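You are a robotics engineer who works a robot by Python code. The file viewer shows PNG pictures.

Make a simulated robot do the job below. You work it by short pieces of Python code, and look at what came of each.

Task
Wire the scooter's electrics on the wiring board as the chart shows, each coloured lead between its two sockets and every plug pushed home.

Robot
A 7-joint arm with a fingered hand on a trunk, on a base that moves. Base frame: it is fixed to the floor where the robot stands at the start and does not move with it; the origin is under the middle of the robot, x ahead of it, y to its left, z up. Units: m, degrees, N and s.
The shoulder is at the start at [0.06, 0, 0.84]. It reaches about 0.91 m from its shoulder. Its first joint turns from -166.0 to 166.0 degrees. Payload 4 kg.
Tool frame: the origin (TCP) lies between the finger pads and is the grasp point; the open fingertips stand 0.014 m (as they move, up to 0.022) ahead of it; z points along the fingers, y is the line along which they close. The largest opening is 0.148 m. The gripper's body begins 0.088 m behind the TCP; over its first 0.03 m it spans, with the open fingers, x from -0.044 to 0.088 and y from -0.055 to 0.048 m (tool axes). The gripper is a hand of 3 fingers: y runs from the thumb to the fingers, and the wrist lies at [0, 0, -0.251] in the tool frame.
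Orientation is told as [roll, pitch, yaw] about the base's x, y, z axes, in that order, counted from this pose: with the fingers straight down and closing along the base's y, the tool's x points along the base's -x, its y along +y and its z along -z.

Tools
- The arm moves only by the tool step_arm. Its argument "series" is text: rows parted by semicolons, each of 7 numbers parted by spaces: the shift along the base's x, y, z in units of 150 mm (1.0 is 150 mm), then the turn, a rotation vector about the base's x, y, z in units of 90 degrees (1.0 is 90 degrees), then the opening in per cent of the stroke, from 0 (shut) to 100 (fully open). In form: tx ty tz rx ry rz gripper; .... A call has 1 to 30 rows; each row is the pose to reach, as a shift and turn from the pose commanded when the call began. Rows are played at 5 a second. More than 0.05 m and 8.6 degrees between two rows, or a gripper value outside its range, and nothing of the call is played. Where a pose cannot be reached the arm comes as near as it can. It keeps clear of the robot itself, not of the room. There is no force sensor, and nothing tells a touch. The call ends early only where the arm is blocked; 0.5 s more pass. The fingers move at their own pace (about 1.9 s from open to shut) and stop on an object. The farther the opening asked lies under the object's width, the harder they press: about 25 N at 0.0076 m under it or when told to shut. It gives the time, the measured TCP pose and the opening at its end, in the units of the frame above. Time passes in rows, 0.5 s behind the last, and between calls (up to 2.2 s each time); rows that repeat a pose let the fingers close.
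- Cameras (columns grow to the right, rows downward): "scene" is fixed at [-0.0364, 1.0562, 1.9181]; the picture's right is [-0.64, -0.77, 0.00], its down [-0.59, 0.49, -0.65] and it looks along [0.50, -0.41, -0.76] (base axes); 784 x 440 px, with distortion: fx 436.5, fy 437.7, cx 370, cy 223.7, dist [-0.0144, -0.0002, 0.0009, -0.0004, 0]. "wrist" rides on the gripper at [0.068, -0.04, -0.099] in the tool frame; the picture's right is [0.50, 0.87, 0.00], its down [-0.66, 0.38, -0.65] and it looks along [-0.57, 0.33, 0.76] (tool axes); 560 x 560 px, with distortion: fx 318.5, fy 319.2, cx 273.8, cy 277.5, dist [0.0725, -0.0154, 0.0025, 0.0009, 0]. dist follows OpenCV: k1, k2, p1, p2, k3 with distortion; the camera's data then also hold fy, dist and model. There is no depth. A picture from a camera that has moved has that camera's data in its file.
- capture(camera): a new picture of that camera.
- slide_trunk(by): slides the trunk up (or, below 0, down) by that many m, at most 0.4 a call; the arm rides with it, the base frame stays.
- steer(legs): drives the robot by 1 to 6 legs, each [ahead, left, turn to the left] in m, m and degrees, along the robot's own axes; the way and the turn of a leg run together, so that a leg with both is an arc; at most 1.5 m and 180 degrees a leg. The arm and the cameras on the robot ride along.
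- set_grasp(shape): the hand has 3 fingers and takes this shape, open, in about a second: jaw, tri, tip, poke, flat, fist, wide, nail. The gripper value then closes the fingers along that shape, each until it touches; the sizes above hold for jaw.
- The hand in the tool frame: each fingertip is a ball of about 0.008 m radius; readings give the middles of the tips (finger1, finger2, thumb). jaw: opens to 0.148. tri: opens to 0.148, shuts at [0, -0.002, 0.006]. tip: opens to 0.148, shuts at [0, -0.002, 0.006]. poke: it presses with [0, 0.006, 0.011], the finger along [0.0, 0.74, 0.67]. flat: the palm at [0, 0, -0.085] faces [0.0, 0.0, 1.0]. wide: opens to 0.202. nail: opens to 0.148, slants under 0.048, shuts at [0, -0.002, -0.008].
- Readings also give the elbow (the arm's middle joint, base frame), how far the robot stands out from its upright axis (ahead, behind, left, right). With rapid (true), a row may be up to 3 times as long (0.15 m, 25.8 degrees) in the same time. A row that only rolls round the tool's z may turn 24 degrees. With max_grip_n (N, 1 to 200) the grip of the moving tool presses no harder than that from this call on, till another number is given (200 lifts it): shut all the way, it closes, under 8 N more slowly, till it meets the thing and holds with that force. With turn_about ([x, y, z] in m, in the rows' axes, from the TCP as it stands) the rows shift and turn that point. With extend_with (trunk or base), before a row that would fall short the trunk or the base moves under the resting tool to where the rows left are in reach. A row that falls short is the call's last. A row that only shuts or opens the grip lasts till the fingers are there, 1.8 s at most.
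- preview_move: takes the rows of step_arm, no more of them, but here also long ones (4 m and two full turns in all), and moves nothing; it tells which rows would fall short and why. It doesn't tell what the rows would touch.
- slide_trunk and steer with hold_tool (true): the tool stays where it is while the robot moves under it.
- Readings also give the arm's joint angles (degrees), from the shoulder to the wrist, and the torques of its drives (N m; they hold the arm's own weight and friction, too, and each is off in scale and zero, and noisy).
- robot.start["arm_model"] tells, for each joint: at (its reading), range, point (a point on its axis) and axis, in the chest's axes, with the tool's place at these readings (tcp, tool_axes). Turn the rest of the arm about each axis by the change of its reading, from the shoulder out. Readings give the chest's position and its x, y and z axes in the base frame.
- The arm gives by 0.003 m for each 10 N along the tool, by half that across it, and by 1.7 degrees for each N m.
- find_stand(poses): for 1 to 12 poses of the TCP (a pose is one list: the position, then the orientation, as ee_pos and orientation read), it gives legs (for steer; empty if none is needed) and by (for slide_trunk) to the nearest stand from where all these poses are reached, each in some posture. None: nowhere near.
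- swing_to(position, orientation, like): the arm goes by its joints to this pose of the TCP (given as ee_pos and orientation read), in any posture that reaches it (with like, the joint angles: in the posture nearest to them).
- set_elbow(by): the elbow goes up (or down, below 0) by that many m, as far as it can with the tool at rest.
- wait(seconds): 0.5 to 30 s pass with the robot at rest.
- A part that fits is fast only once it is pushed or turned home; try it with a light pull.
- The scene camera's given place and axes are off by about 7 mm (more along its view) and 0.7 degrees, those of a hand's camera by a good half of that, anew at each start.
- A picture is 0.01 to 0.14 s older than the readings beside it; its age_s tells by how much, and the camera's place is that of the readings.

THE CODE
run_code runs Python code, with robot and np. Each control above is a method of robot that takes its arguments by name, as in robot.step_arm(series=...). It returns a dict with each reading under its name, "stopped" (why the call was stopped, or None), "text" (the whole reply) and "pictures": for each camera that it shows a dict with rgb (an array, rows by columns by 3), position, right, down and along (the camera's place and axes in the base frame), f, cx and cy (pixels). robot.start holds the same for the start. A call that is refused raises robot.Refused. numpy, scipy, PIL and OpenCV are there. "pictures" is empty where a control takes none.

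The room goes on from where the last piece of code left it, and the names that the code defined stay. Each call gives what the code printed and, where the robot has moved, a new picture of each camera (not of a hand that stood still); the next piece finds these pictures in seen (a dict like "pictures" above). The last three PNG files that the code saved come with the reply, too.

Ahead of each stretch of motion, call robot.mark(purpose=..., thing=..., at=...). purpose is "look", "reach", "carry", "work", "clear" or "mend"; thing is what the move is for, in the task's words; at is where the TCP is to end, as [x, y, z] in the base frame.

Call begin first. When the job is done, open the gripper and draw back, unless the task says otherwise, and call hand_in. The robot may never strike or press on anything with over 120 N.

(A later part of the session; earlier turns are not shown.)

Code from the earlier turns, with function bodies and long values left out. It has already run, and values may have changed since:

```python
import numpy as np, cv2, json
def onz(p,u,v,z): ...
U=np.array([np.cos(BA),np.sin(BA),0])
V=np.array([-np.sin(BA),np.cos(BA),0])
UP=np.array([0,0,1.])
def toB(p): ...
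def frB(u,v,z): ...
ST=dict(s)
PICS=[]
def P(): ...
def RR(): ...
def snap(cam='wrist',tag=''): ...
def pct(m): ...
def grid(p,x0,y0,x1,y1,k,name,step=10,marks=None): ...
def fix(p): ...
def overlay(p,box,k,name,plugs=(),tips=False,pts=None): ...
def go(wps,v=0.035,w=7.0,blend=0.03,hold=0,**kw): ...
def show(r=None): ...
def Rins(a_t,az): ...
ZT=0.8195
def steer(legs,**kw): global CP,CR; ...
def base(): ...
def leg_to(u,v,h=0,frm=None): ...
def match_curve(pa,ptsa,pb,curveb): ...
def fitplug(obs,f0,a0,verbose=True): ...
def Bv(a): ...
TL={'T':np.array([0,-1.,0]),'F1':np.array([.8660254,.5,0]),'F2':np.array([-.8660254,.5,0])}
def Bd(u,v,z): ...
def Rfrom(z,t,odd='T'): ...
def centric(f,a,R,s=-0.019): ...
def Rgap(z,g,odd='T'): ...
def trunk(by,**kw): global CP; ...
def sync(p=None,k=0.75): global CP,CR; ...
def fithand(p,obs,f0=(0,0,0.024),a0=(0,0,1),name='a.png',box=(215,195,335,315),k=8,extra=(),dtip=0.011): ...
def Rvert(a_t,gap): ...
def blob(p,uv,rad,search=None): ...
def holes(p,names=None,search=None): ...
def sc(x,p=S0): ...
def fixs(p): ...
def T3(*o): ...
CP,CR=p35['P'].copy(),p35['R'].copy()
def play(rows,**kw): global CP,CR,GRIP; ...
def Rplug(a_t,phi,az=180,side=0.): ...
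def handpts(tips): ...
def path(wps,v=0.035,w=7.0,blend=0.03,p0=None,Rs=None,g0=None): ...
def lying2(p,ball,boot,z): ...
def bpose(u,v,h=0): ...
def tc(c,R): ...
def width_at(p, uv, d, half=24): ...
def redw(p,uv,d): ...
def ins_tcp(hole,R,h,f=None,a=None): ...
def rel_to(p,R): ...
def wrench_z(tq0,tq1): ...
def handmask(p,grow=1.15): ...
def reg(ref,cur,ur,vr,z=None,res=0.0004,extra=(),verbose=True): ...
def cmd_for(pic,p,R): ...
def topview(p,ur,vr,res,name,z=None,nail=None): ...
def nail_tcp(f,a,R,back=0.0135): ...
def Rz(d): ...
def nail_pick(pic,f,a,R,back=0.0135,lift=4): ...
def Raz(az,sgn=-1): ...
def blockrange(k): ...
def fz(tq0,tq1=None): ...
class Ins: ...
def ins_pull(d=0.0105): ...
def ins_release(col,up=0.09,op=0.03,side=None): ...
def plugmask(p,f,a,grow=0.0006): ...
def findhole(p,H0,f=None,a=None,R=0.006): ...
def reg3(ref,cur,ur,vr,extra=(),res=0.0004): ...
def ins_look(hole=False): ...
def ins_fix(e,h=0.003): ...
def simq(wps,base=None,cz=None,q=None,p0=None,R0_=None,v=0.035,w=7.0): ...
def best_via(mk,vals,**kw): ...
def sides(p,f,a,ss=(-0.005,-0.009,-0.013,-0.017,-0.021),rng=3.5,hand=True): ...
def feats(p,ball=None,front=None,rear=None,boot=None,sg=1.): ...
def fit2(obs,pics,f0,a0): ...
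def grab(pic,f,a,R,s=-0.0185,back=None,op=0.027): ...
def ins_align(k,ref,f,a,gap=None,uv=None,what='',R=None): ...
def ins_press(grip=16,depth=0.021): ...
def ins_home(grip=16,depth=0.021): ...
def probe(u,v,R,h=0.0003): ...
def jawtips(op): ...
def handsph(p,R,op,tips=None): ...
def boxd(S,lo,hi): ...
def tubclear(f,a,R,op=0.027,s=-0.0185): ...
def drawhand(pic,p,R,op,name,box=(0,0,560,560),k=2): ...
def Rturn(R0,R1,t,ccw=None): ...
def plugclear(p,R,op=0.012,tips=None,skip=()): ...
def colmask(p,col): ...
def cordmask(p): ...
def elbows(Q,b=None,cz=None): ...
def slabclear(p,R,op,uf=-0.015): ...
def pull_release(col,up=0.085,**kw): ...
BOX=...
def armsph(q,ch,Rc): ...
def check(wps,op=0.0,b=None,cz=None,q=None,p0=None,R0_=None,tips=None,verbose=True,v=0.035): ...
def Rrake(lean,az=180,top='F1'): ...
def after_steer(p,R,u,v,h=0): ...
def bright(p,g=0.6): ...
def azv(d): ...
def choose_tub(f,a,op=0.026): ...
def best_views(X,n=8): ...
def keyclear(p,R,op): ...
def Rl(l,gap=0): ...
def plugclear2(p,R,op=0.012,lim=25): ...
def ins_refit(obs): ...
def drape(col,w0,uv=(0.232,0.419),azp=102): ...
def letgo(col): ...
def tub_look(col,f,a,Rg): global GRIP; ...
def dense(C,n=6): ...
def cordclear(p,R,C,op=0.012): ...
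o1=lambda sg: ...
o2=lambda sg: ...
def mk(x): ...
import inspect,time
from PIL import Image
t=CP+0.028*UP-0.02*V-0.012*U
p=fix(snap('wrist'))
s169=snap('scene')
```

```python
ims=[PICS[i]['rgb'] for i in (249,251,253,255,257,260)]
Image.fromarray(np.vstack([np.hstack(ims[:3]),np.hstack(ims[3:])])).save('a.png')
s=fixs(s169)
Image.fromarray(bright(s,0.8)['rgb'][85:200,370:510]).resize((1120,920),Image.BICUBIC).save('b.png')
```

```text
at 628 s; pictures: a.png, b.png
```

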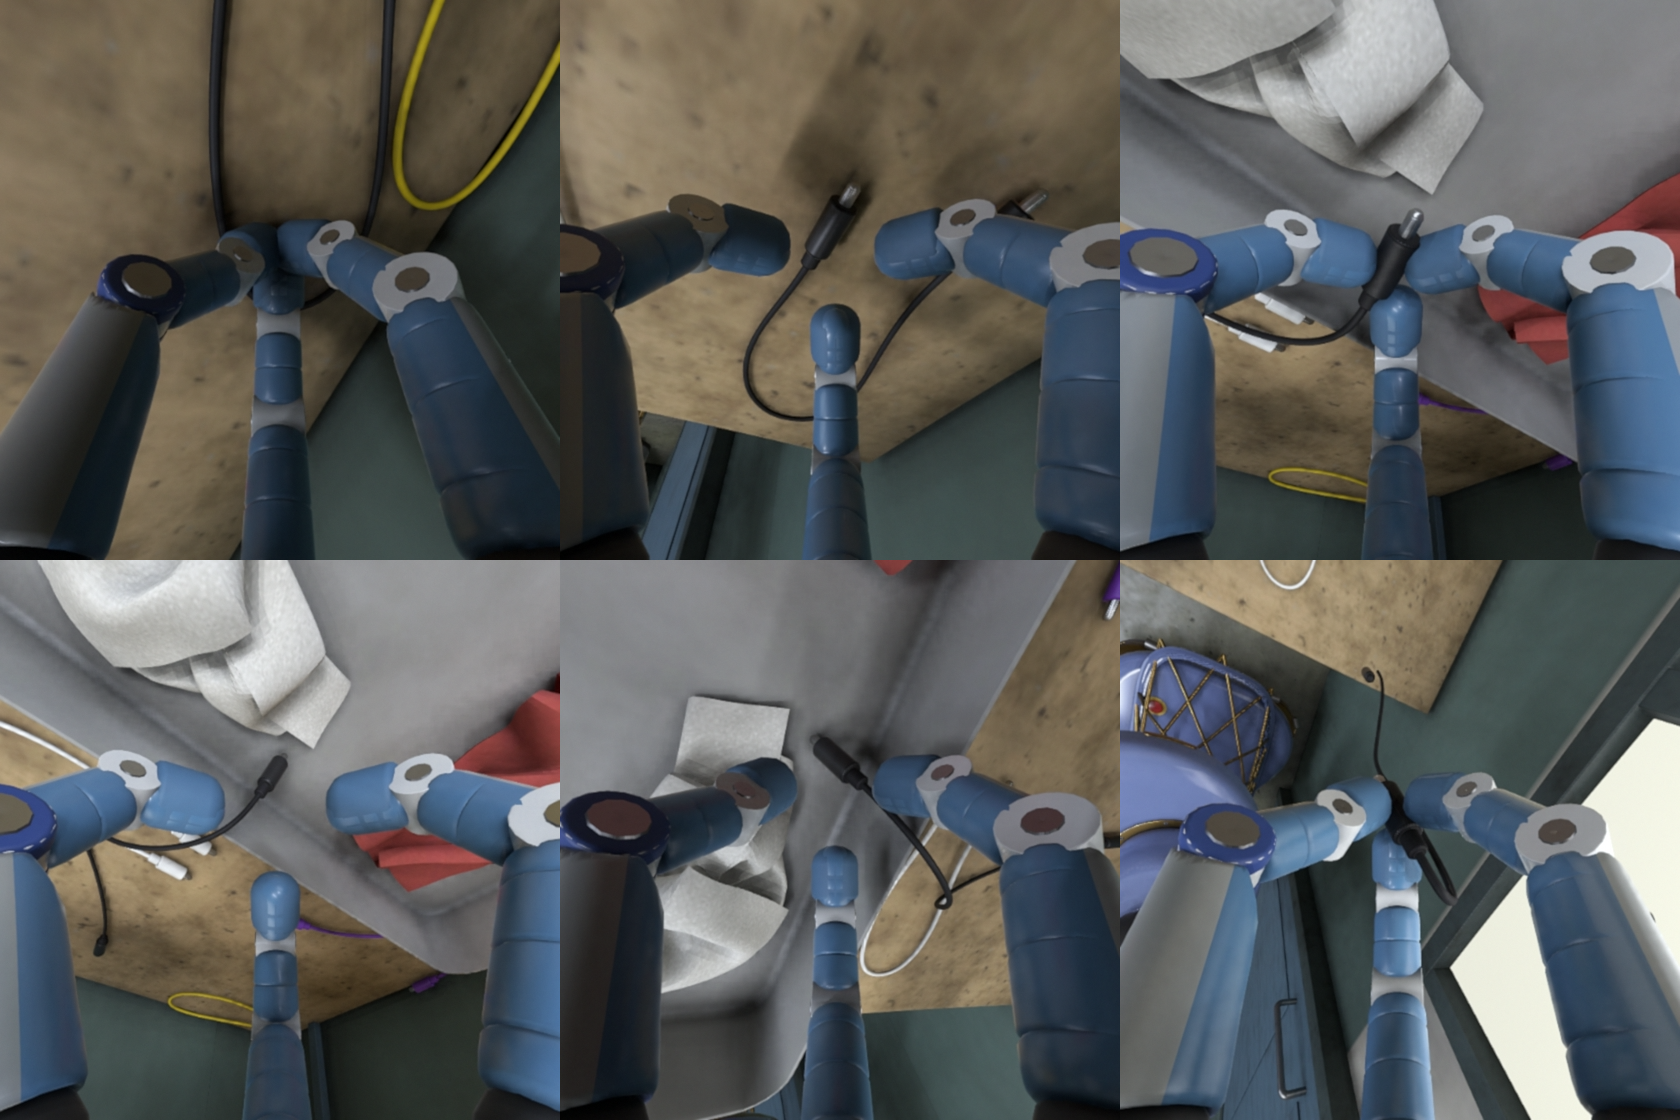

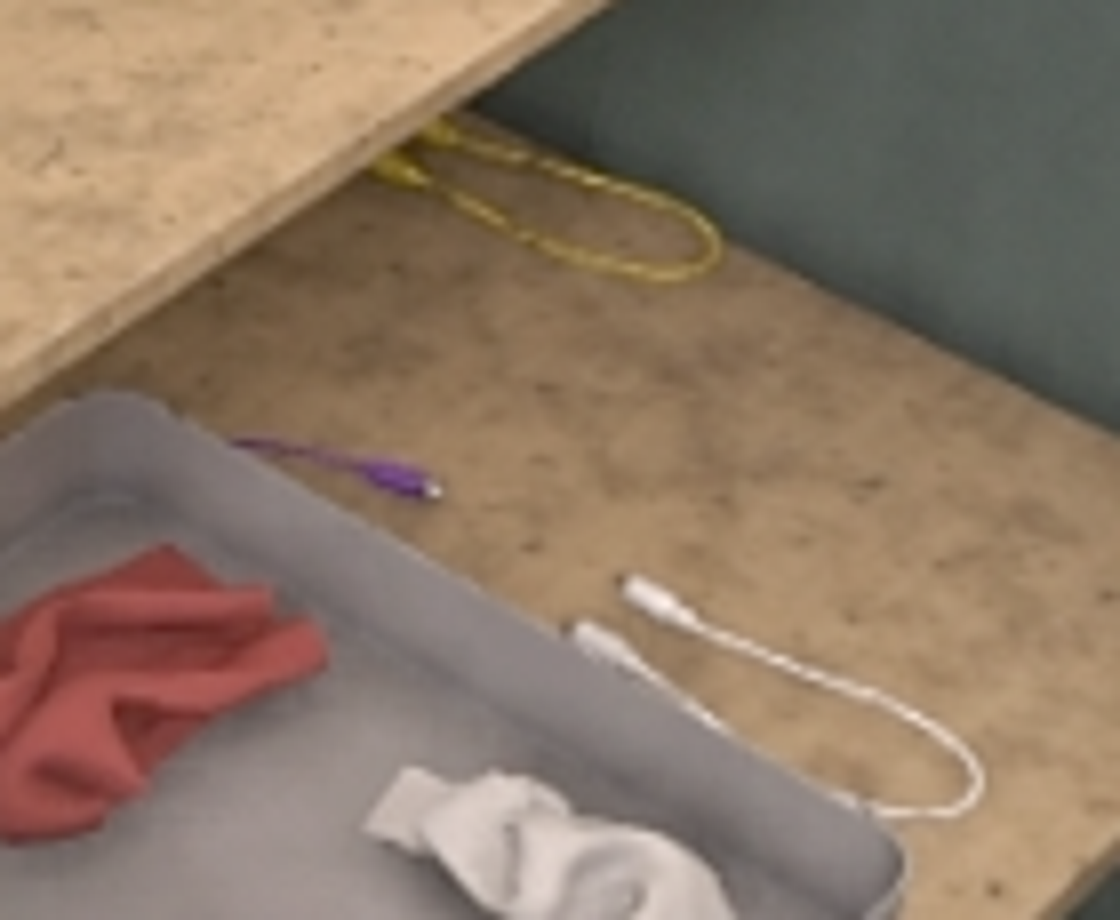

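```python
print(TL)
fP,aP=lying2(s,(423.7,145.8),(413.8,142.6),ZT+0.006);print(toB(fP),Bv(aP),azv(aP))
def leanpinch(f,a,lean,op=0.0165,back=0.013,top='F2',h=0.0006):
    """two low fingers astride a lying plug whose pin points toward the wrist side"""
    R=Rrake(lean,azv(a),top);t=np.array(jawtips(op))@R.T;lo=np.argsort(t[:,2])[:2];m=t[lo].mean(0)
    c=f-back*a;p=c-m;p[2]=ZT+0.008+h-m[2];return p,R
for lean in (26,30,34):
    pg,Rg=leanpinch(fP,aP,lean)
    p1=frB(-0.02,1.085,1.07);R1=Rturn(CR,Rg,(0.6,1.0))
    Q,e=simq([(CP+0.04*UP-0.03*U-0.01*V,None,None),(p1,R1,None)])
    p2,R2,b2=after_steer(p1,R1,-0.39,0.335)
    print(lean,toB(pg),toB(p2),Q[-1].round(0))
    w=[(pg-Rg[:,2]*0.05-0.05*U,Rg,None),(pg-Rg[:,2]*0.035,Rg,None),(pg,Rg,None)]
    check(w,0.03,b=b2,q=Q[-1],p0=p2,R0_=R2)
```

```text
{'T': array([ 0., -1.,  0.]), 'F1': array([0.866, 0.5  , 0.   ]), 'F2': array([-0.866,  0.5  ,  0.   ])}
length 0.0421 (0.0405)
[0.3689 0.2723 0.8255] [-0.9599 -0.2803  0.    ] [0.9945 0.1047 0.    ]
26 [0.3767 0.2759 0.8371] [0.0772 0.2452 1.07  ] [ -8.  20. -25.  87.   5.  85. 103.]
rows 14 ik err 0.1262 q end [  1.  81. -22.  16.  19.  99. 112.] travel 214 max|q| [  8.  81.  25.  87.  19. 111. 112.] min q4 16.0 
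  clear mm {'shelf': (-50, 10, 3), 'tubR': (35, 13, 2), 'bench': (-2, 13, 2)}
30 [0.3773 0.2759 0.8374] [0.0772 0.2452 1.07  ] [ -8.  22. -25.  85.   5.  88. 103.]
rows 14 ik err 0.1376 q end [  0.  79. -22.  20.  18.  98. 111.] travel 206 max|q| [  8.  79.  25.  85.  18. 114. 111.] min q4 20.0 
  clear mm {'shelf': (-50, 9, 3), 'tubR': (35, 11, 2), 'bench': (-2, 13, 2), 'wallB': (52, 11, 3)}
34 [0.378  0.2759 0.8376] [0.0772 0.2452 1.07  ] [ -8.  24. -25.  82.   5.  91. 103.]
rows 14 ik err 0.1539 q end [  1.  80. -22.  20.  18. 102. 111.] travel 195 max|q| [  8.  80.  25.  82.  18. 113. 111.] min q4 20.0 
  clear mm {'shelf': (-50, 9, 3), 'tubR': (35, 11, 2), 'bench': (-2, 13, 2), 'wallB': (35, 11, 3)}
at 628 s; pictures: none, as the robot has not moved
```

```python
def azof(a): b=Bv(a);return float(np.degrees(np.arctan2(b[1],b[0]))%360)
def leanpinch(f,a,lean,op=0.0165,back=0.013,top='F2',h=0.0006):
    """two low fingers astride a lying plug whose pin points toward the wrist side"""
    R=Rrake(lean,azof(a),top);t=np.array(jawtips(op))@R.T;lo=np.argsort(t[:,2])[:2];m=t[lo].mean(0)
    c=f-back*a;p=c-m;p[2]=ZT+0.008+h-m[2];return p,R
print(azof(aP))
for top in ('F2','F1'):
  for lean in (28,32,36):
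    pg,Rg=leanpinch(fP,aP,lean,top=top)
    p1=frB(-0.02,1.085,1.07);R1=Rturn(CR,Rg,(0.6,1.0))
    Q,e=simq([(CP+0.04*UP-0.03*U-0.01*V,None,None),(p1,R1,None)])
    p2,R2,b2=after_steer(p1,R1,-0.39,0.335)
    print(top,lean,toB(pg),toB(p2),Q[-1].round(0))
    w=[(frB(0.24,0.25,0.90),Rg,None),(pg-Rg[:,2]*0.03,Rg,None),(pg,Rg,None)]
    check(w,0.03,b=b2,q=Q[-1],p0=p2,R0_=R2)
```

```text
196.27761920937567
F2 28 [0.3855 0.2771 0.8372] [0.0772 0.2452 1.07  ] [  31.   -2.   11.  115.   15.   49. -103.]
rows 14 ik err 0.0002 q end [ 11.  61.   6.  60.  12.  35. -94.] travel 204 max|q| [ 31.  61.  14. 115.  16.  49. 105.] min q4 60.0 
  clear mm {'shelf': (3, 12, 3), 'tubR': (47, 13, 0), 'bench': (-2, 13, 2)}
F2 32 [0.3849 0.277  0.8375] [0.0772 0.2452 1.07  ] [  31.   -3.   11.  117.   18.   47. -106.]
rows 14 ik err 0.0002 q end [  12.   59.    5.   65.   21.   28. -103.] travel 220 max|q| [ 31.  59.  16. 117.  25.  47. 115.] min q4 65.0 
  clear mm {'shelf': (21, 12, 3), 'tubR': (48, 13, 0), 'bench': (-2, 13, 2)}
F2 36 [0.3843 0.2768 0.8377] [0.0772 0.2452 1.07  ] [  31.   -4.   10.  119.   22.   45. -110.]
rows 14 ik err 0.0002 q end [  12.   57.    4.   70.   33.   23. -114.] travel 254 max|q| [ 32.  57.  19. 119.  38.  45. 129.] min q4 70.0 
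  clear mm {'shelf': (39, 12, 3), 'tubR': (48, 13, 0), 'bench': (-2, 13, 2)}
F1 28 [0.3855 0.2771 0.8372] [0.0772 0.2452 1.07  ] [ 14.  -2.  -4. 115.  14.  49.  18.]
rows 14 ik err 0.0002 q end [ 6. 61. -5. 60. 26. 36. 18.] travel 227 max|q| [ 16.  61.   5. 115.  30.  49.  18.] min q4 60.0 
  clear mm {'shelf': (3, 12, 3), 'tubR': (47, 13, 2), 'bench': (-2, 13, 2)}
F1 32 [0.3849 0.277  0.8375] [0.0772 0.2452 1.07  ] [ 16.  -3.  -4. 117.  17.  47.  15.]
rows 14 ik err 0.0002 q end [ 7. 59. -5. 65. 35. 30.  9.] travel 250 max|q| [ 19.  59.   5. 117.  40.  47.  15.] min q4 65.0 
  clear mm {'shelf': (21, 12, 3), 'tubR': (48, 13, 2), 'bench': (-2, 13, 2)}
F1 36 [0.3843 0.2768 0.8377] [0.0772 0.2452 1.07  ] [ 17.  -4.  -4. 119.  20.  44.  12.]
rows 14 ik err 0.0 q end [ 8. 57. -4. 70. 45. 26. -2.] travel 287 max|q| [ 23.  57.   9. 119.  53.  44.  21.] min q4 70.0 
  clear mm {'shelf': (39, 12, 3), 'tubR': (48, 13, 3), 'bench': (-2, 13, 2)}
at 628 s; pictures: none, as the robot has not moved
```

```python
pg,Rg=leanpinch(fP,aP,32,top='F1',back=0.016)
robot.mark(purpose='reach',thing='purple lead plug',at=list(map(float,pg)))
p1=frB(-0.02,1.085,1.06);R1=Rturn(CR,Rg,(0.6,1.0))
go([(CP+0.035*UP-0.04*U-0.012*V,None,None),(p1,R1,pct(0.032))],v=0.04)
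steer([leg_to(-0.39,0.335)]);print(base());show()
w=[(frB(0.25,0.25,0.905),Rg,None),(pg+0.03*UP-0.022*U-0.006*V,Rg,None)]
Q,e,m=check(w,0.032)
assert e<0.002 and min(x[0] for x in m.values())>0.01
go(w,v=0.035,hold=1);show()
p=fix(snap('wrist'));p170=p;overlay(bright(p,0.7),(150,120,400,370),4,'a.png',plugs=[(fP,aP)])
```

```text
[-0.3873  0.3116  1.9   ]
t 635.3 stopped None B [0.0881 0.2448 1.061 ] ori [13.9, 19.8, -123.2] open 0.0317 meas-cmd mm [-2.3  0.9  1.4] [ 0.1 -0.1 -0.1]
  q [14.4, -2.4, -4.3, 118.0, 17.2, 44.8, 14.9] tq [0.22, -5.6, 0.19, -7.23, 0.15, -0.49, 0.05] chest z 1.0587
  tips [[21.0, 12.0, 6.8], [-21.0, 11.8, 6.7], [0.2, -24.2, 5.6]]
rows 12 ik err 0.0 q end [ 8. 52. -4. 74. 34. 29. 10.] travel 214 max|q| [ 18.  52.   4. 118.  37.  45.  15.] min q4 74.0 
  clear mm {'shelf': (25, 11, 3), 'tubR': (53, 11, 2), 'bench': (28, 11, 2)}
t 638.2 stopped None B [0.3638 0.272  0.8683] ori [17.4, 27.5, -122.9] open 0.0316 meas-cmd mm [-2.   0.   0.8] [ 0.1 -0.1  0.2]
  q [8.0, 51.2, -3.4, 74.8, 33.6, 28.1, 9.8] tq [0.67, -14.11, 0.2, -6.7, 0.25, -0.5, 0.01] chest z 1.0587
  tips [[21.0, 12.0, 6.8], [-21.0, 11.8, 6.7], [0.2, -24.2, 5.6]]
at 638 s; pictures: scene, wrist, a.png
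```

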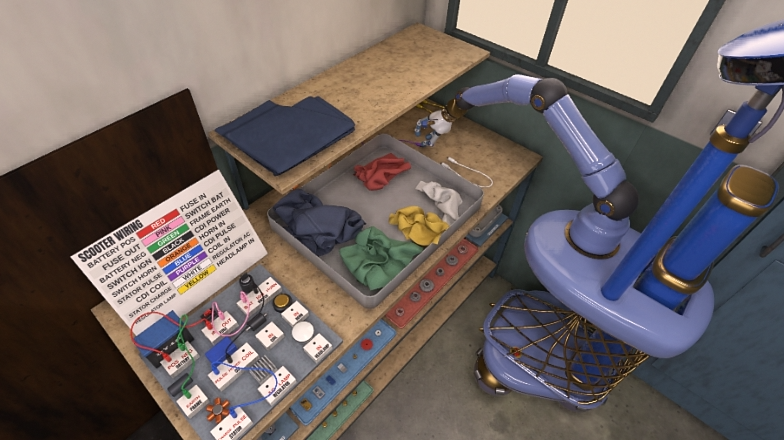

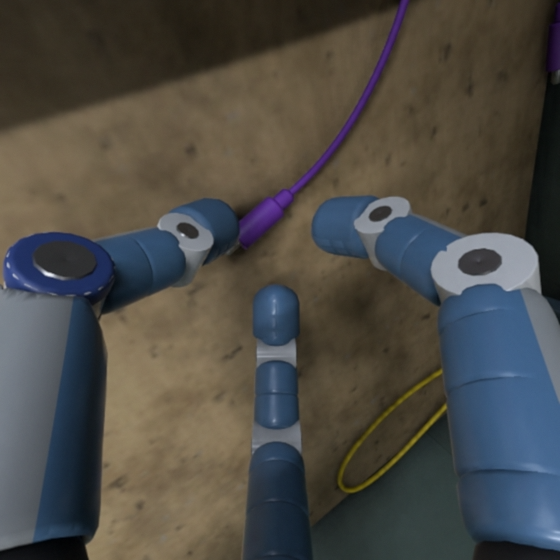

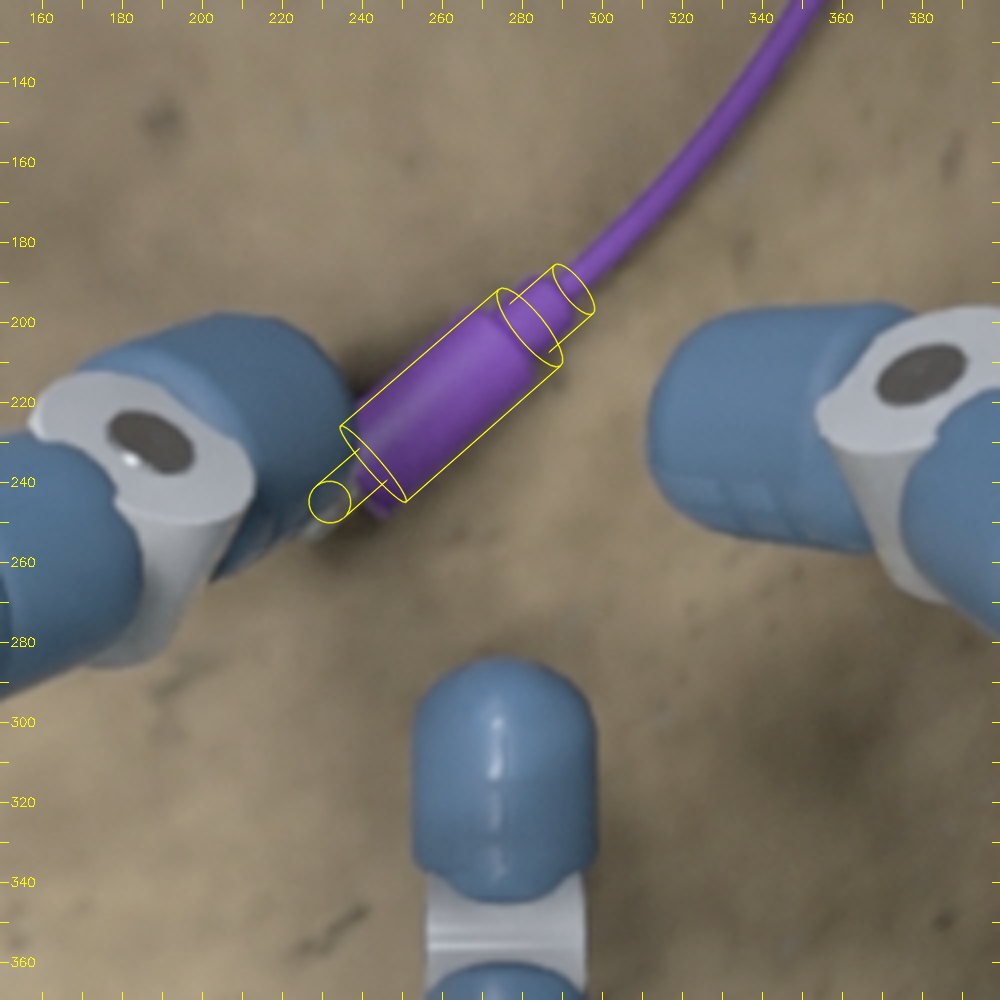

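```python
fP,aP=lying2(p,(227,249),(288.5,194.5),ZT+0.006);print(toB(fP),azof(aP))
pg,Rg=leanpinch(fP,aP,32,top='F1',back=0.016,h=0.0002)
pc,Rc=cmd_for(p,pg,Rg);print(toB(pc))
go([(pc+0.012*UP-0.003*U,Rc,pct(0.026)),(pc,Rc,None)],v=0.012,blend=0.004,hold=1);show()
print('want',toB(pg),'tip heights',np.round(((P()+np.array(ST['fingertips'])@RR().T)[:,2]-ZT)*1e3,1))
p=fix(snap('wrist'));p171=p;overlay(bright(p,0.7),(180,170,380,370),5,'a.png',plugs=[(fP,aP)],tips=True)
```

```text
length 0.0409 (0.0405)
[0.3661 0.2716 0.8255] 196.79843756421297
[0.3862 0.2764 0.8364]
t 640.1 stopped None B [0.3854 0.278  0.8396] ori [17.3, 27.5, -122.9] open 0.027 meas-cmd mm [-1.   1.5  3.2] [ 0.2 -0.2 -0.2]
  q [7.3, 57.5, -3.7, 67.9, 33.5, 28.5, 11.1] tq [1.4, -12.46, -1.14, -4.82, -0.04, -0.48, -0.05] chest z 1.0588
  tips [[17.5, 11.3, 6.2], [-18.1, 10.7, 4.6], [-0.3, -19.6, 5.6]]
want [0.385  0.2773 0.8371] tip heights [25.9 10.7 10. ]
at 640 s; pictures: scene, wrist, a.png
```

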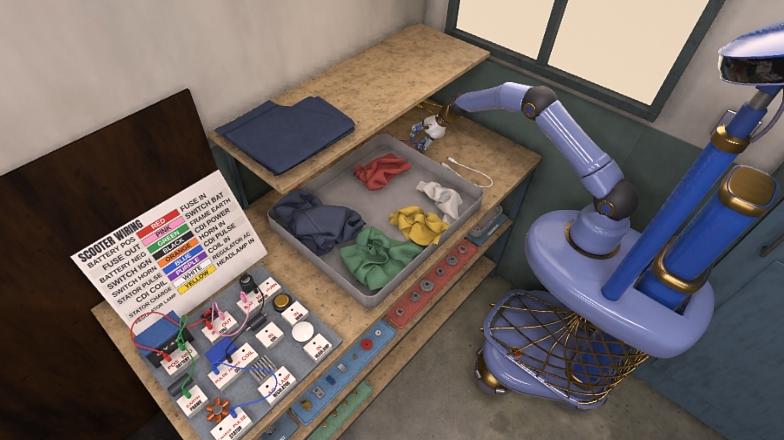

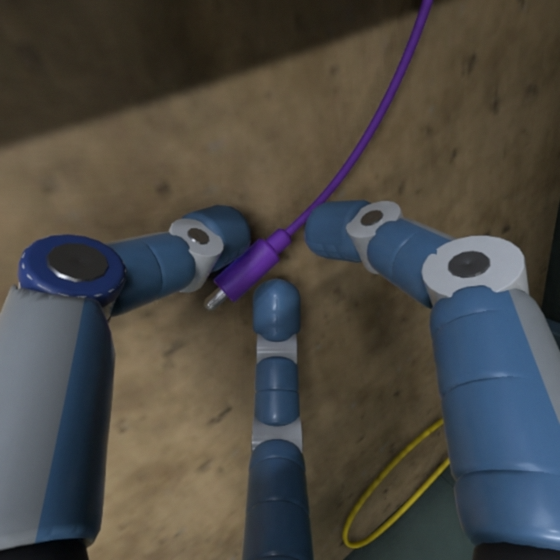

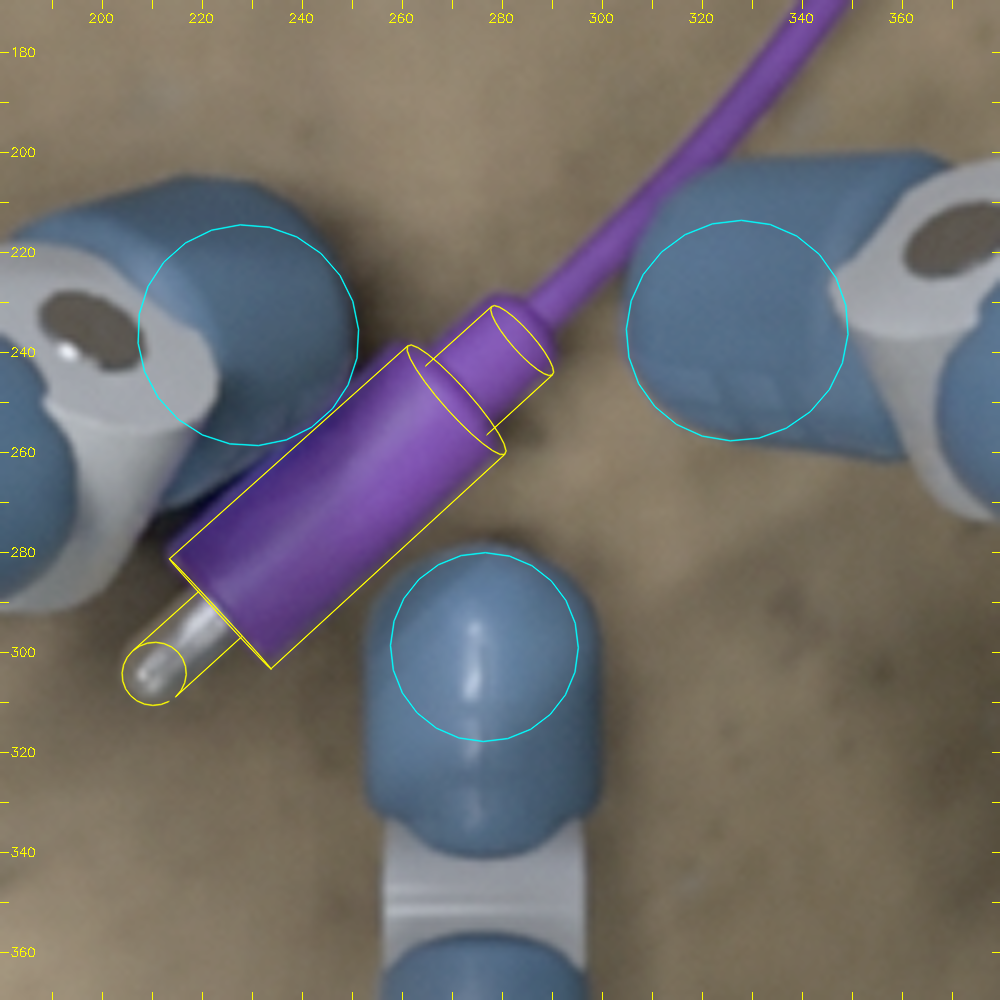

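```python
play([(CP+0.001*UP,CR,pct(0.009))]*2,max_grip_n=7);show()
p=fix(snap('wrist'));p172=p;overlay(bright(p,0.7),(180,170,380,370),4,'b.png',plugs=[(fP,aP)],tips=True)
robot.mark(purpose='carry',thing='purple lead plug (out from under the shelf, to the tub rim)',at=list(map(float,frB(0.232,0.419,0.9))))
go([(CP+0.008*UP+0.002*aP,None,None),(CP+0.02*UP+0.035*aP,None,None)],v=0.012,blend=0.006,hold=1);show()
p=fix(snap('wrist'));p173=p;overlay(bright(p,0.7),(180,170,380,370),4,'a.png',tips=True)
```

```text
t 641.0 stopped None B [0.385  0.2777 0.8374] ori [17.2, 27.5, -122.9] open 0.014 meas-cmd mm [-1.4  1.2  0. ] [ 0.3 -0.1 -0.1]
  q [7.2, 57.5, -3.7, 68.1, 33.4, 28.2, 11.0] tq [0.1, -14.42, -0.15, -6.93, 0.22, -0.62, -0.01] chest z 1.0587
  tips [[7.4, 4.9, 3.3], [-9.9, 8.7, 4.5], [-0.5, -13.1, 5.4]]
t 643.0 stopped None B [0.351  0.2675 0.8575] ori [17.5, 27.4, -122.8] open 0.009 meas-cmd mm [-1.8  1.1  0.1] [ 0.  -0.3 -0.2]
  q [10.0, 50.2, -1.0, 79.0, 34.3, 25.0, 7.0] tq [0.1, -13.2, 0.16, -6.88, 0.2, -0.35, 0.01] chest z 1.0587
  tips [[9.1, 6.0, 5.5], [-10.3, 4.9, 7.2], [-0.5, -10.6, 4.8]]
at 643 s; pictures: scene, wrist, b.png, a.png
```

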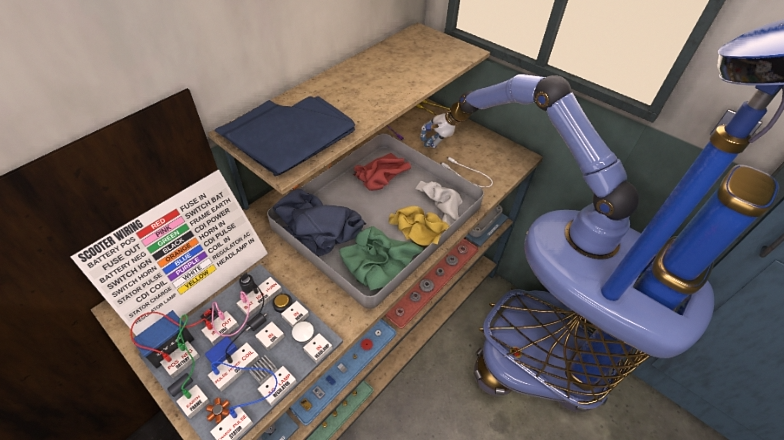

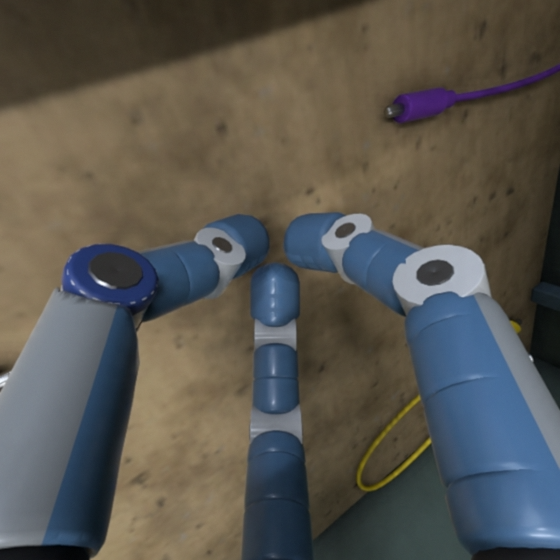

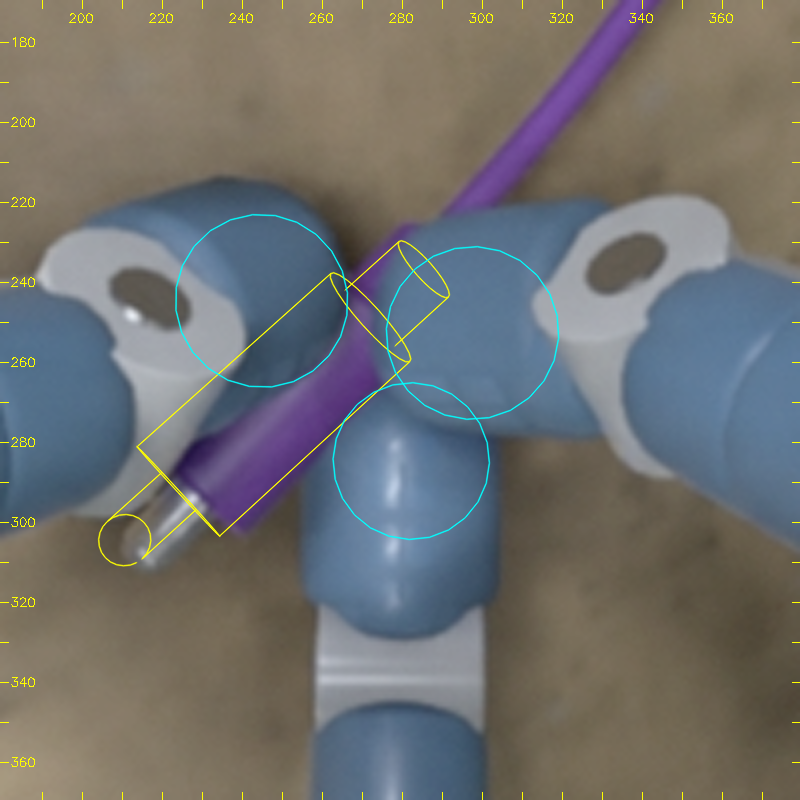

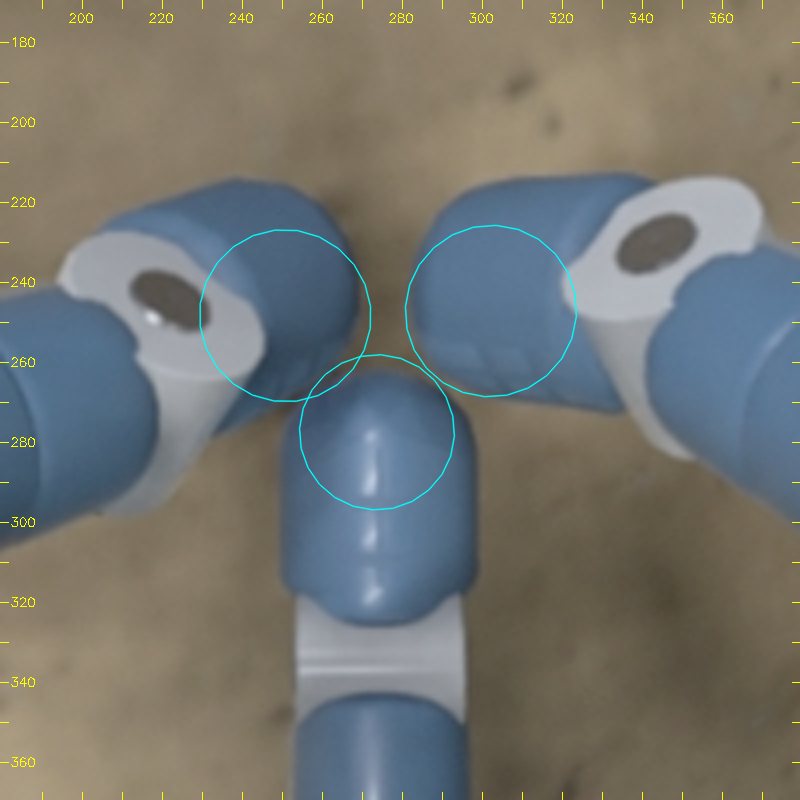

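```python
s173=fixs(snap('scene'))
topview(bright(p,0.7),(0.3,0.62),(0.1,0.5),0.0005,'a.png')
Image.fromarray(bright(s173,0.7)['rgb'][95:175,370:470]).resize((1000,800),Image.BICUBIC).save('b.png')
fP,aP=lying2(p,(391,112),(453,97),ZT+0.006);print(toB(fP),azof(aP))
print([toB(onz(p,*q,ZT+0.002)).round(3) for q in [(490,91),(530,80),(558,69)]])
```

```text
length 0.0425 (0.0405)
[0.4528 0.294  0.8255] 172.36345853604377
[array([0.522, 0.283, 0.822]), array([0.557, 0.279, 0.822]), array([0.583, 0.278, 0.822])]
at 645 s; pictures: a.png, b.png
```

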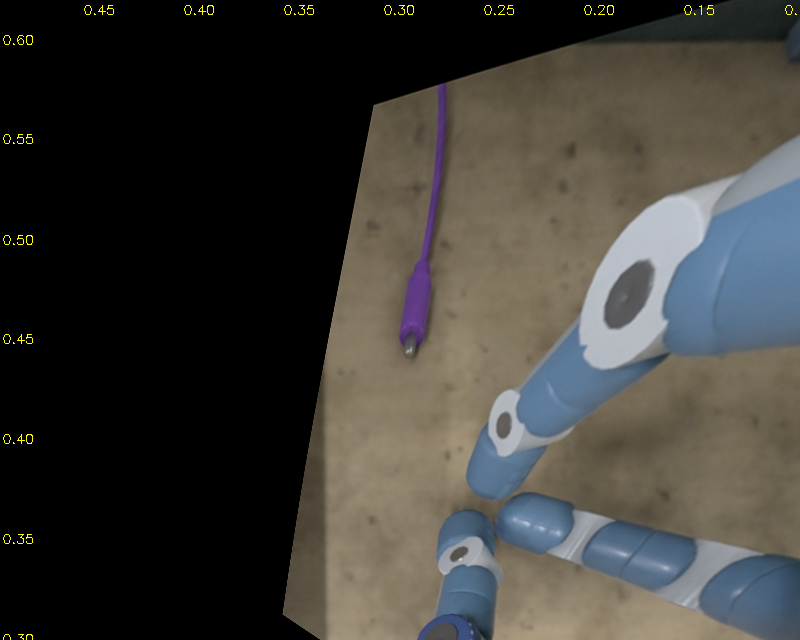

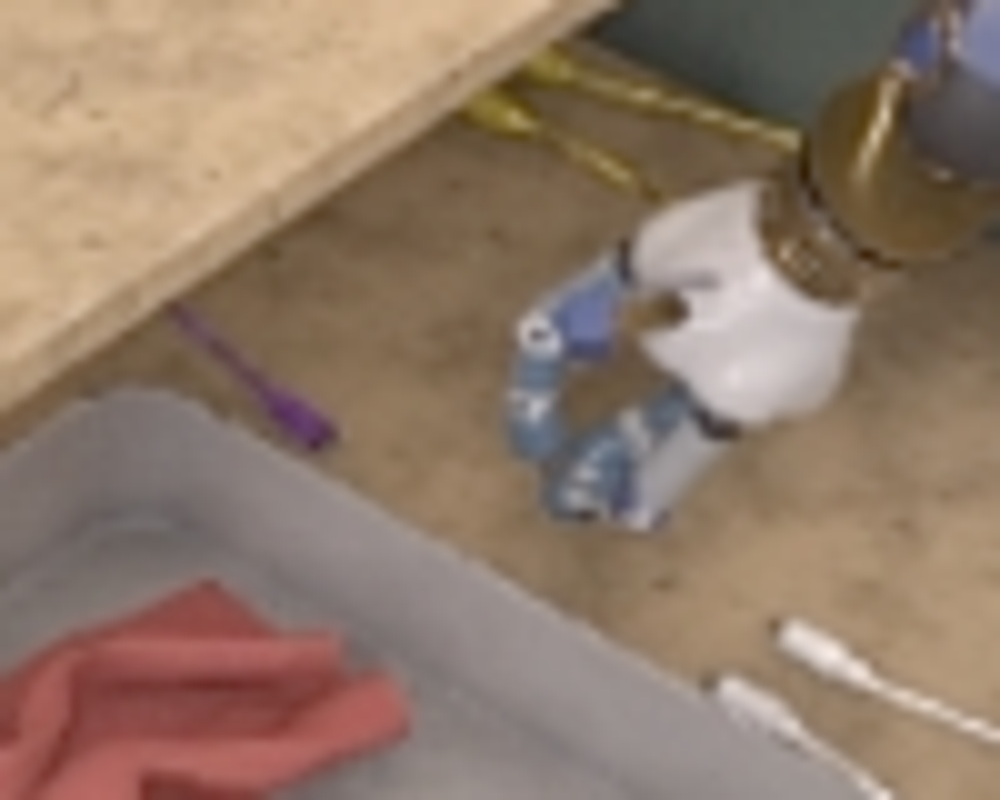

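```python
def hookpose(u,v,lean,az,h=0.0,top='F1'):
    """the two low fingertips astride (u,v), h over the bench"""
    R=Rrake(lean,az,top);t=np.array(jawtips(0.006))@R.T;lo=np.argsort(t[:,2])[:2];m=t[lo].mean(0)
    return frB(u,v,ZT+0.0098+h)-m,R
sync(p)
ph,Rh=hookpose(0.503,0.2865,47,178)
w=[(frB(0.42,0.28,0.868),Rturn(CR,Rh,0.75),None),(ph+0.024*UP-0.012*U,Rh,None)]
Q,e,m=check(w+[(ph,Rh,None)],0.009)
Q,e,m=check(w,0.009)
if e<0.002 and min(x[0] for x in m.values())>0.01:
    robot.mark(purpose='mend',thing='purple lead (hook its cord behind the plug)',at=list(map(float,ph)))
    go(w,v=0.028,hold=1);show()
    p=fix(snap('wrist'));p174=p;topview(bright(p,0.6),(0.4,0.66),(0.15,0.55),0.0005,'a.png')
```

```text
rows 8 ik err 0.0002 q end [ -3.  78. -23.  37.  40.  22.  41.] travel 166 max|q| [10. 78. 23. 79. 40. 25. 41.] min q4 37.0 
  clear mm {'shelf': (16, 4, 3), 'tubR': (28, 6, 2), 'tubB': (40, 7, 3), 'bench': (0, 7, 2)}
rows 7 ik err 0.0001 q end [ -4.  71. -21.  47.  40.  20.  37.] travel 141 max|q| [10. 71. 21. 79. 40. 25. 37.] min q4 47.0 
  clear mm {'shelf': (16, 4, 3), 'tubR': (28, 6, 2), 'tubB': (49, 6, 2), 'bench': (22, 0, 2)}
t 647.9 stopped None B [0.4892 0.2866 0.8608] ori [28.3, 39.2, -135.2] open 0.0088 meas-cmd mm [-1.2 -0.1 -0.6] [-0.1  0.   0.1]
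  q [-3.9, 70.2, -19.9, 47.8, 39.9, 18.9, 36.0] tq [0.64, -15.98, -2.11, -6.88, 0.19, -1.09, -0.03] chest z 1.0587
  tips [[10.8, 6.0, 6.3], [-10.6, 6.2, 5.8], [-0.2, -11.7, 6.1]]
at 648 s; pictures: scene, wrist, a.png
```

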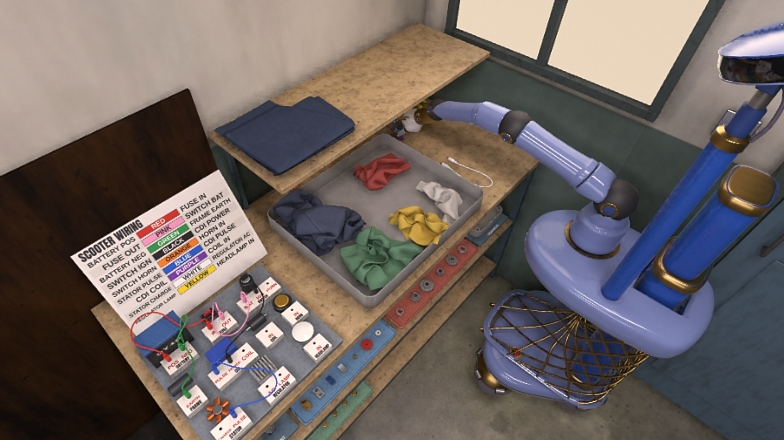

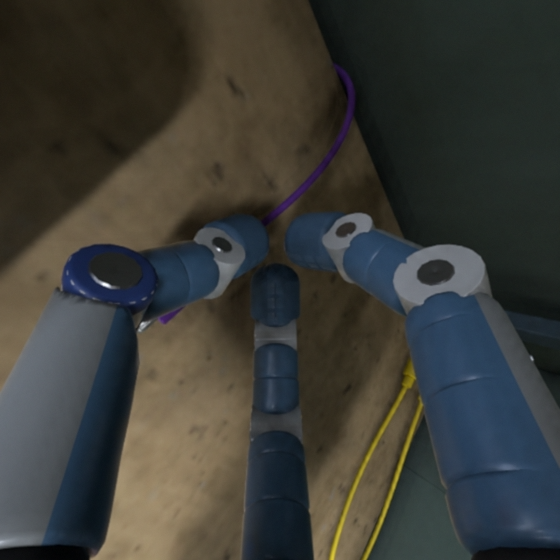

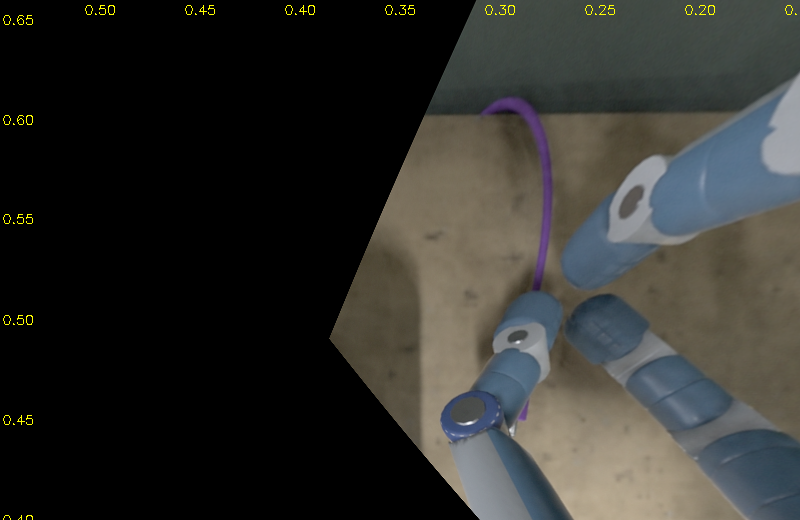

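```python
grid(bright(p,0.55),120,140,360,350,4,'a.png')
for q in [(268,219),(285,205),(300,192),(330,157),(350,115)]: print(toB(onz(p,*q,ZT+0.002)).round(4))
print(toB(onz(p,143,327,ZT+0.006)))
print([toB(onz(p173,*q,ZT+0.003)).round(4) for q in [(460,96),(475,94),(490,91),(510,86)]])
```

```text
[0.5206 0.2798 0.8215]
[0.5337 0.2772 0.8215]
[0.5463 0.2751 0.8215]
[0.5766 0.2742 0.8215]
[0.6043 0.2815 0.8215]
[0.4444 0.2941 0.8255]
[array([0.4962, 0.2876, 0.8225]), array([0.508 , 0.2852, 0.8225]), array([0.5202, 0.2832, 0.8225]), array([0.5372, 0.2809, 0.8225])]
at 648 s; pictures: a.png
```

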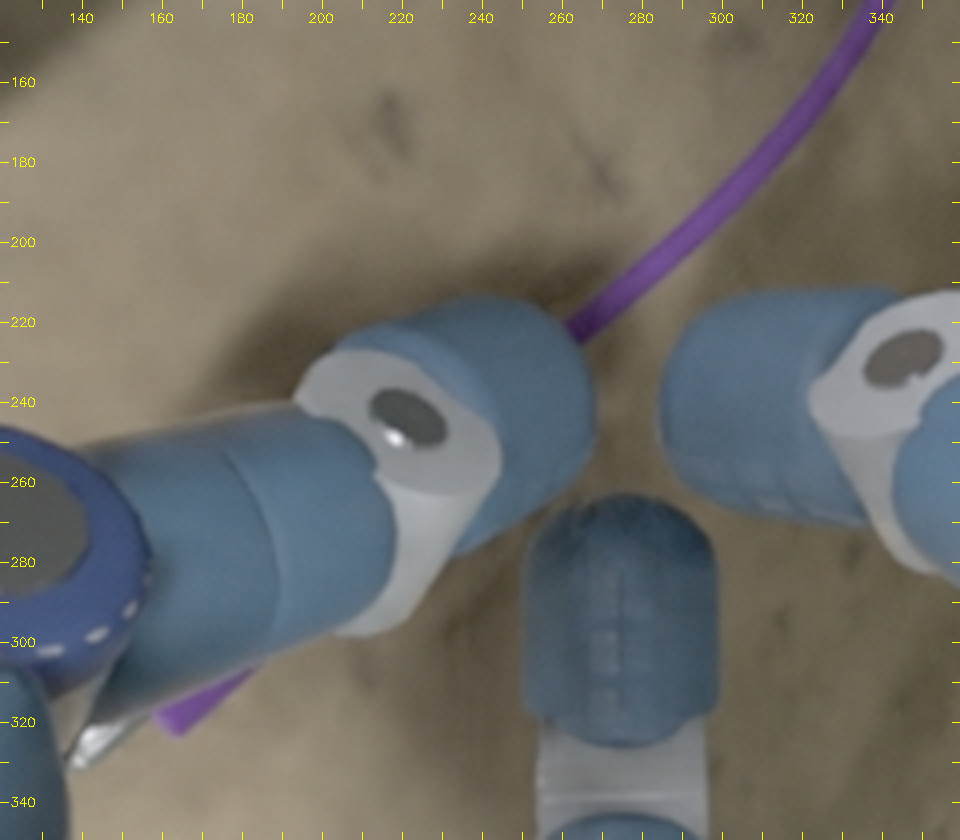

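```python
def hookway(pts,ref=None,h=0.001):
    o=[]
    for u,v,l,az in pts:
        t,R=hookpose(u,v,l,az,h);o.append((t,R,None))
    return o
sync(p)
off=CP-p['P'];print(off)
w=hookway([(0.506,0.2838,47,176)]);w=[(w[0][0]+off+0.012*UP,w[0][1],None),(w[0][0]+off,w[0][1],None)]
go(w,v=0.012,blend=0.003,hold=1);show()
print('tips',[toB(x).round(4) for x in P()+np.array(ST['fingertips'])@RR().T])
w=hookway([(0.475,0.287,45,176),(0.43,0.283,40,186)]);check(w,0.009)
robot.mark(purpose='carry',thing='purple lead (draw it out from under the shelf)',at=list(map(float,hookpose(0.165,0.16,12,200)[0])))
go(w,v=0.014,hold=1);show()
print('tips',[toB(x).round(4) for x in P()+np.array(ST['fingertips'])@RR().T])
p=fix(snap('wrist'));p175=p;grid(bright(p,0.55),150,170,370,390,4,'a.png')
```

```text
[0.0002 0.     0.0001]
t 651.2 stopped None B [0.505  0.2844 0.8391] ori [28.2, 39.2, -137.2] open 0.0088 meas-cmd mm [-0.6  0.5  0.6] [-0.1  0.1  0.1]
  q [-4.0, 78.4, -26.1, 35.8, 38.9, 23.1, 45.1] tq [0.39, -15.85, -2.75, -7.01, 0.09, -1.09, 0.0] chest z 1.0587
  tips [[10.8, 6.0, 6.3], [-10.6, 6.2, 5.8], [-0.2, -11.7, 6.1]]
tips [array([0.5181, 0.2837, 0.8438]), array([0.5044, 0.2737, 0.8307]), array([0.5061, 0.2944, 0.8305])]
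rows 5 ik err 0.0001 q end [ 3. 62. -7. 63. 39. 19. 19.] travel 107 max|q| [ 5. 78. 26. 63. 40. 23. 45.] min q4 36.0 
  clear mm {'shelf': (30, 4, 3), 'tubR': (28, 0, 2), 'tubB': (42, 0, 3), 'bench': (1, 2, 2)}
t 653.4 stopped None B [0.4293 0.2816 0.8387] ori [22.8, 33.9, -130.8] open 0.0093 meas-cmd mm [-0.9 -1.5  0.3] [ 0.  -0.1 -0.2]
  q [3.4, 61.4, -6.5, 64.2, 38.2, 18.2, 19.0] tq [0.2, -14.33, -1.05, -6.9, 0.13, -0.46, 0.03] chest z 1.0587
  tips [[10.8, 6.0, 6.3], [-11.6, 6.6, 5.7], [0.4, -14.0, 6.5]]
tips [array([0.4427, 0.2832, 0.8418]), array([0.4289, 0.27  , 0.83  ]), array([0.4271, 0.2938, 0.8294])]
at 653 s; pictures: scene, wrist, a.png
```

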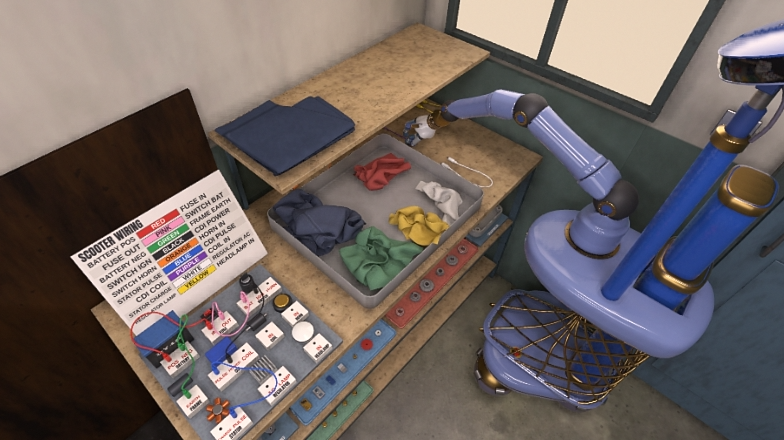

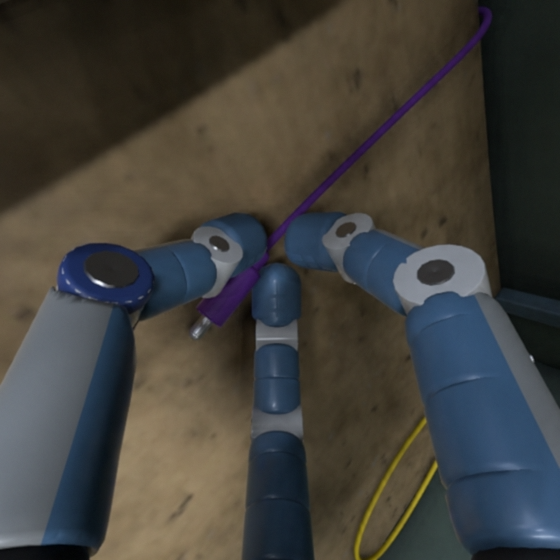

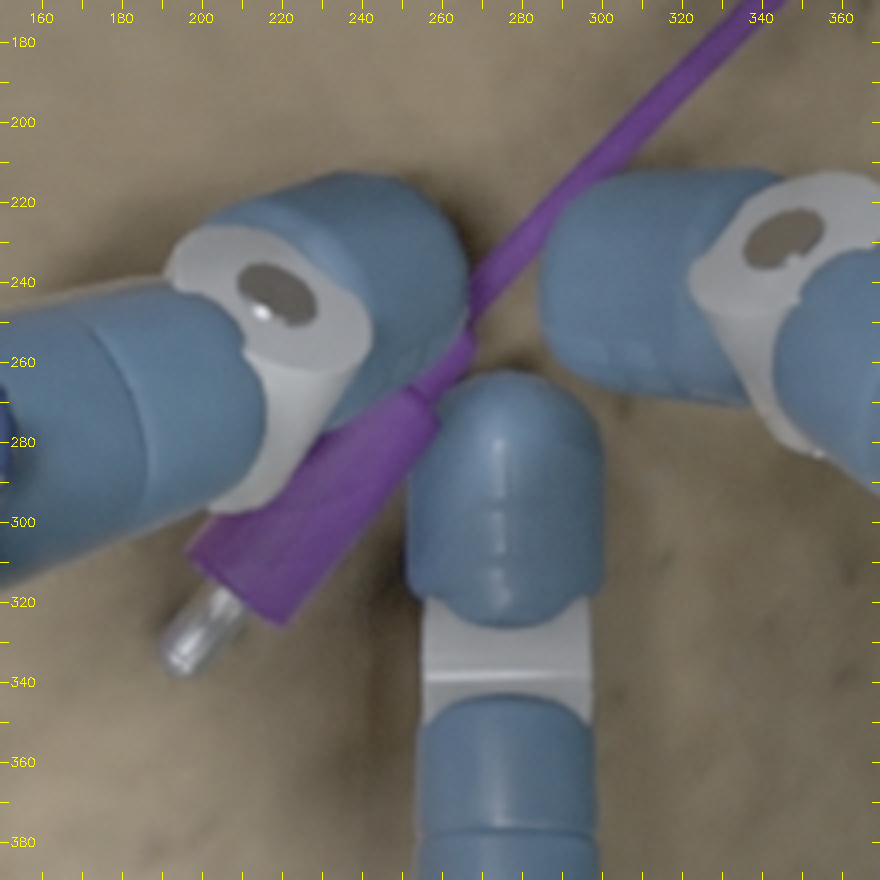

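```python
w=hookway([(0.385,0.268,35,194),(0.33,0.24,28,202),(0.28,0.212,22,204)],h=0.0012);check(w,0.009)
go(w,v=0.018,hold=1);show()
print('tips',[toB(x).round(4) for x in P()+np.array(ST['fingertips'])@RR().T])
p=fix(snap('wrist'));p176=p;grid(bright(p,0.55),150,170,370,390,4,'a.png')
```

```text
rows 7 ik err 0.0001 q end [15. 48. -3. 83. 29. 34. -0.] travel 97 max|q| [15. 61.  6. 83. 38. 34. 19.] min q4 64.0 
  clear mm {'shelf': (30, 0, 3), 'tubR': (42, 0, 2), 'bench': (1, 0, 2)}
t 656.3 stopped None B [0.2802 0.2158 0.8383] ori [11.4, 19.0, -117.7] open 0.0092 meas-cmd mm [-2.7  2.4  0.2] [ 0.1 -0.  -0. ]
  q [14.2, 47.6, -4.2, 84.2, 30.5, 34.4, -1.8] tq [0.36, -11.51, -1.03, -4.99, -0.08, 0.24, 0.02] chest z 1.0588
  tips [[10.8, 6.0, 6.3], [-10.4, 6.4, 5.2], [0.8, -12.5, 6.2]]
tips [array([0.2927, 0.2216, 0.8371]), array([0.2814, 0.2046, 0.8313]), array([0.2731, 0.2249, 0.8305])]
at 656 s; pictures: scene, wrist, a.png
```

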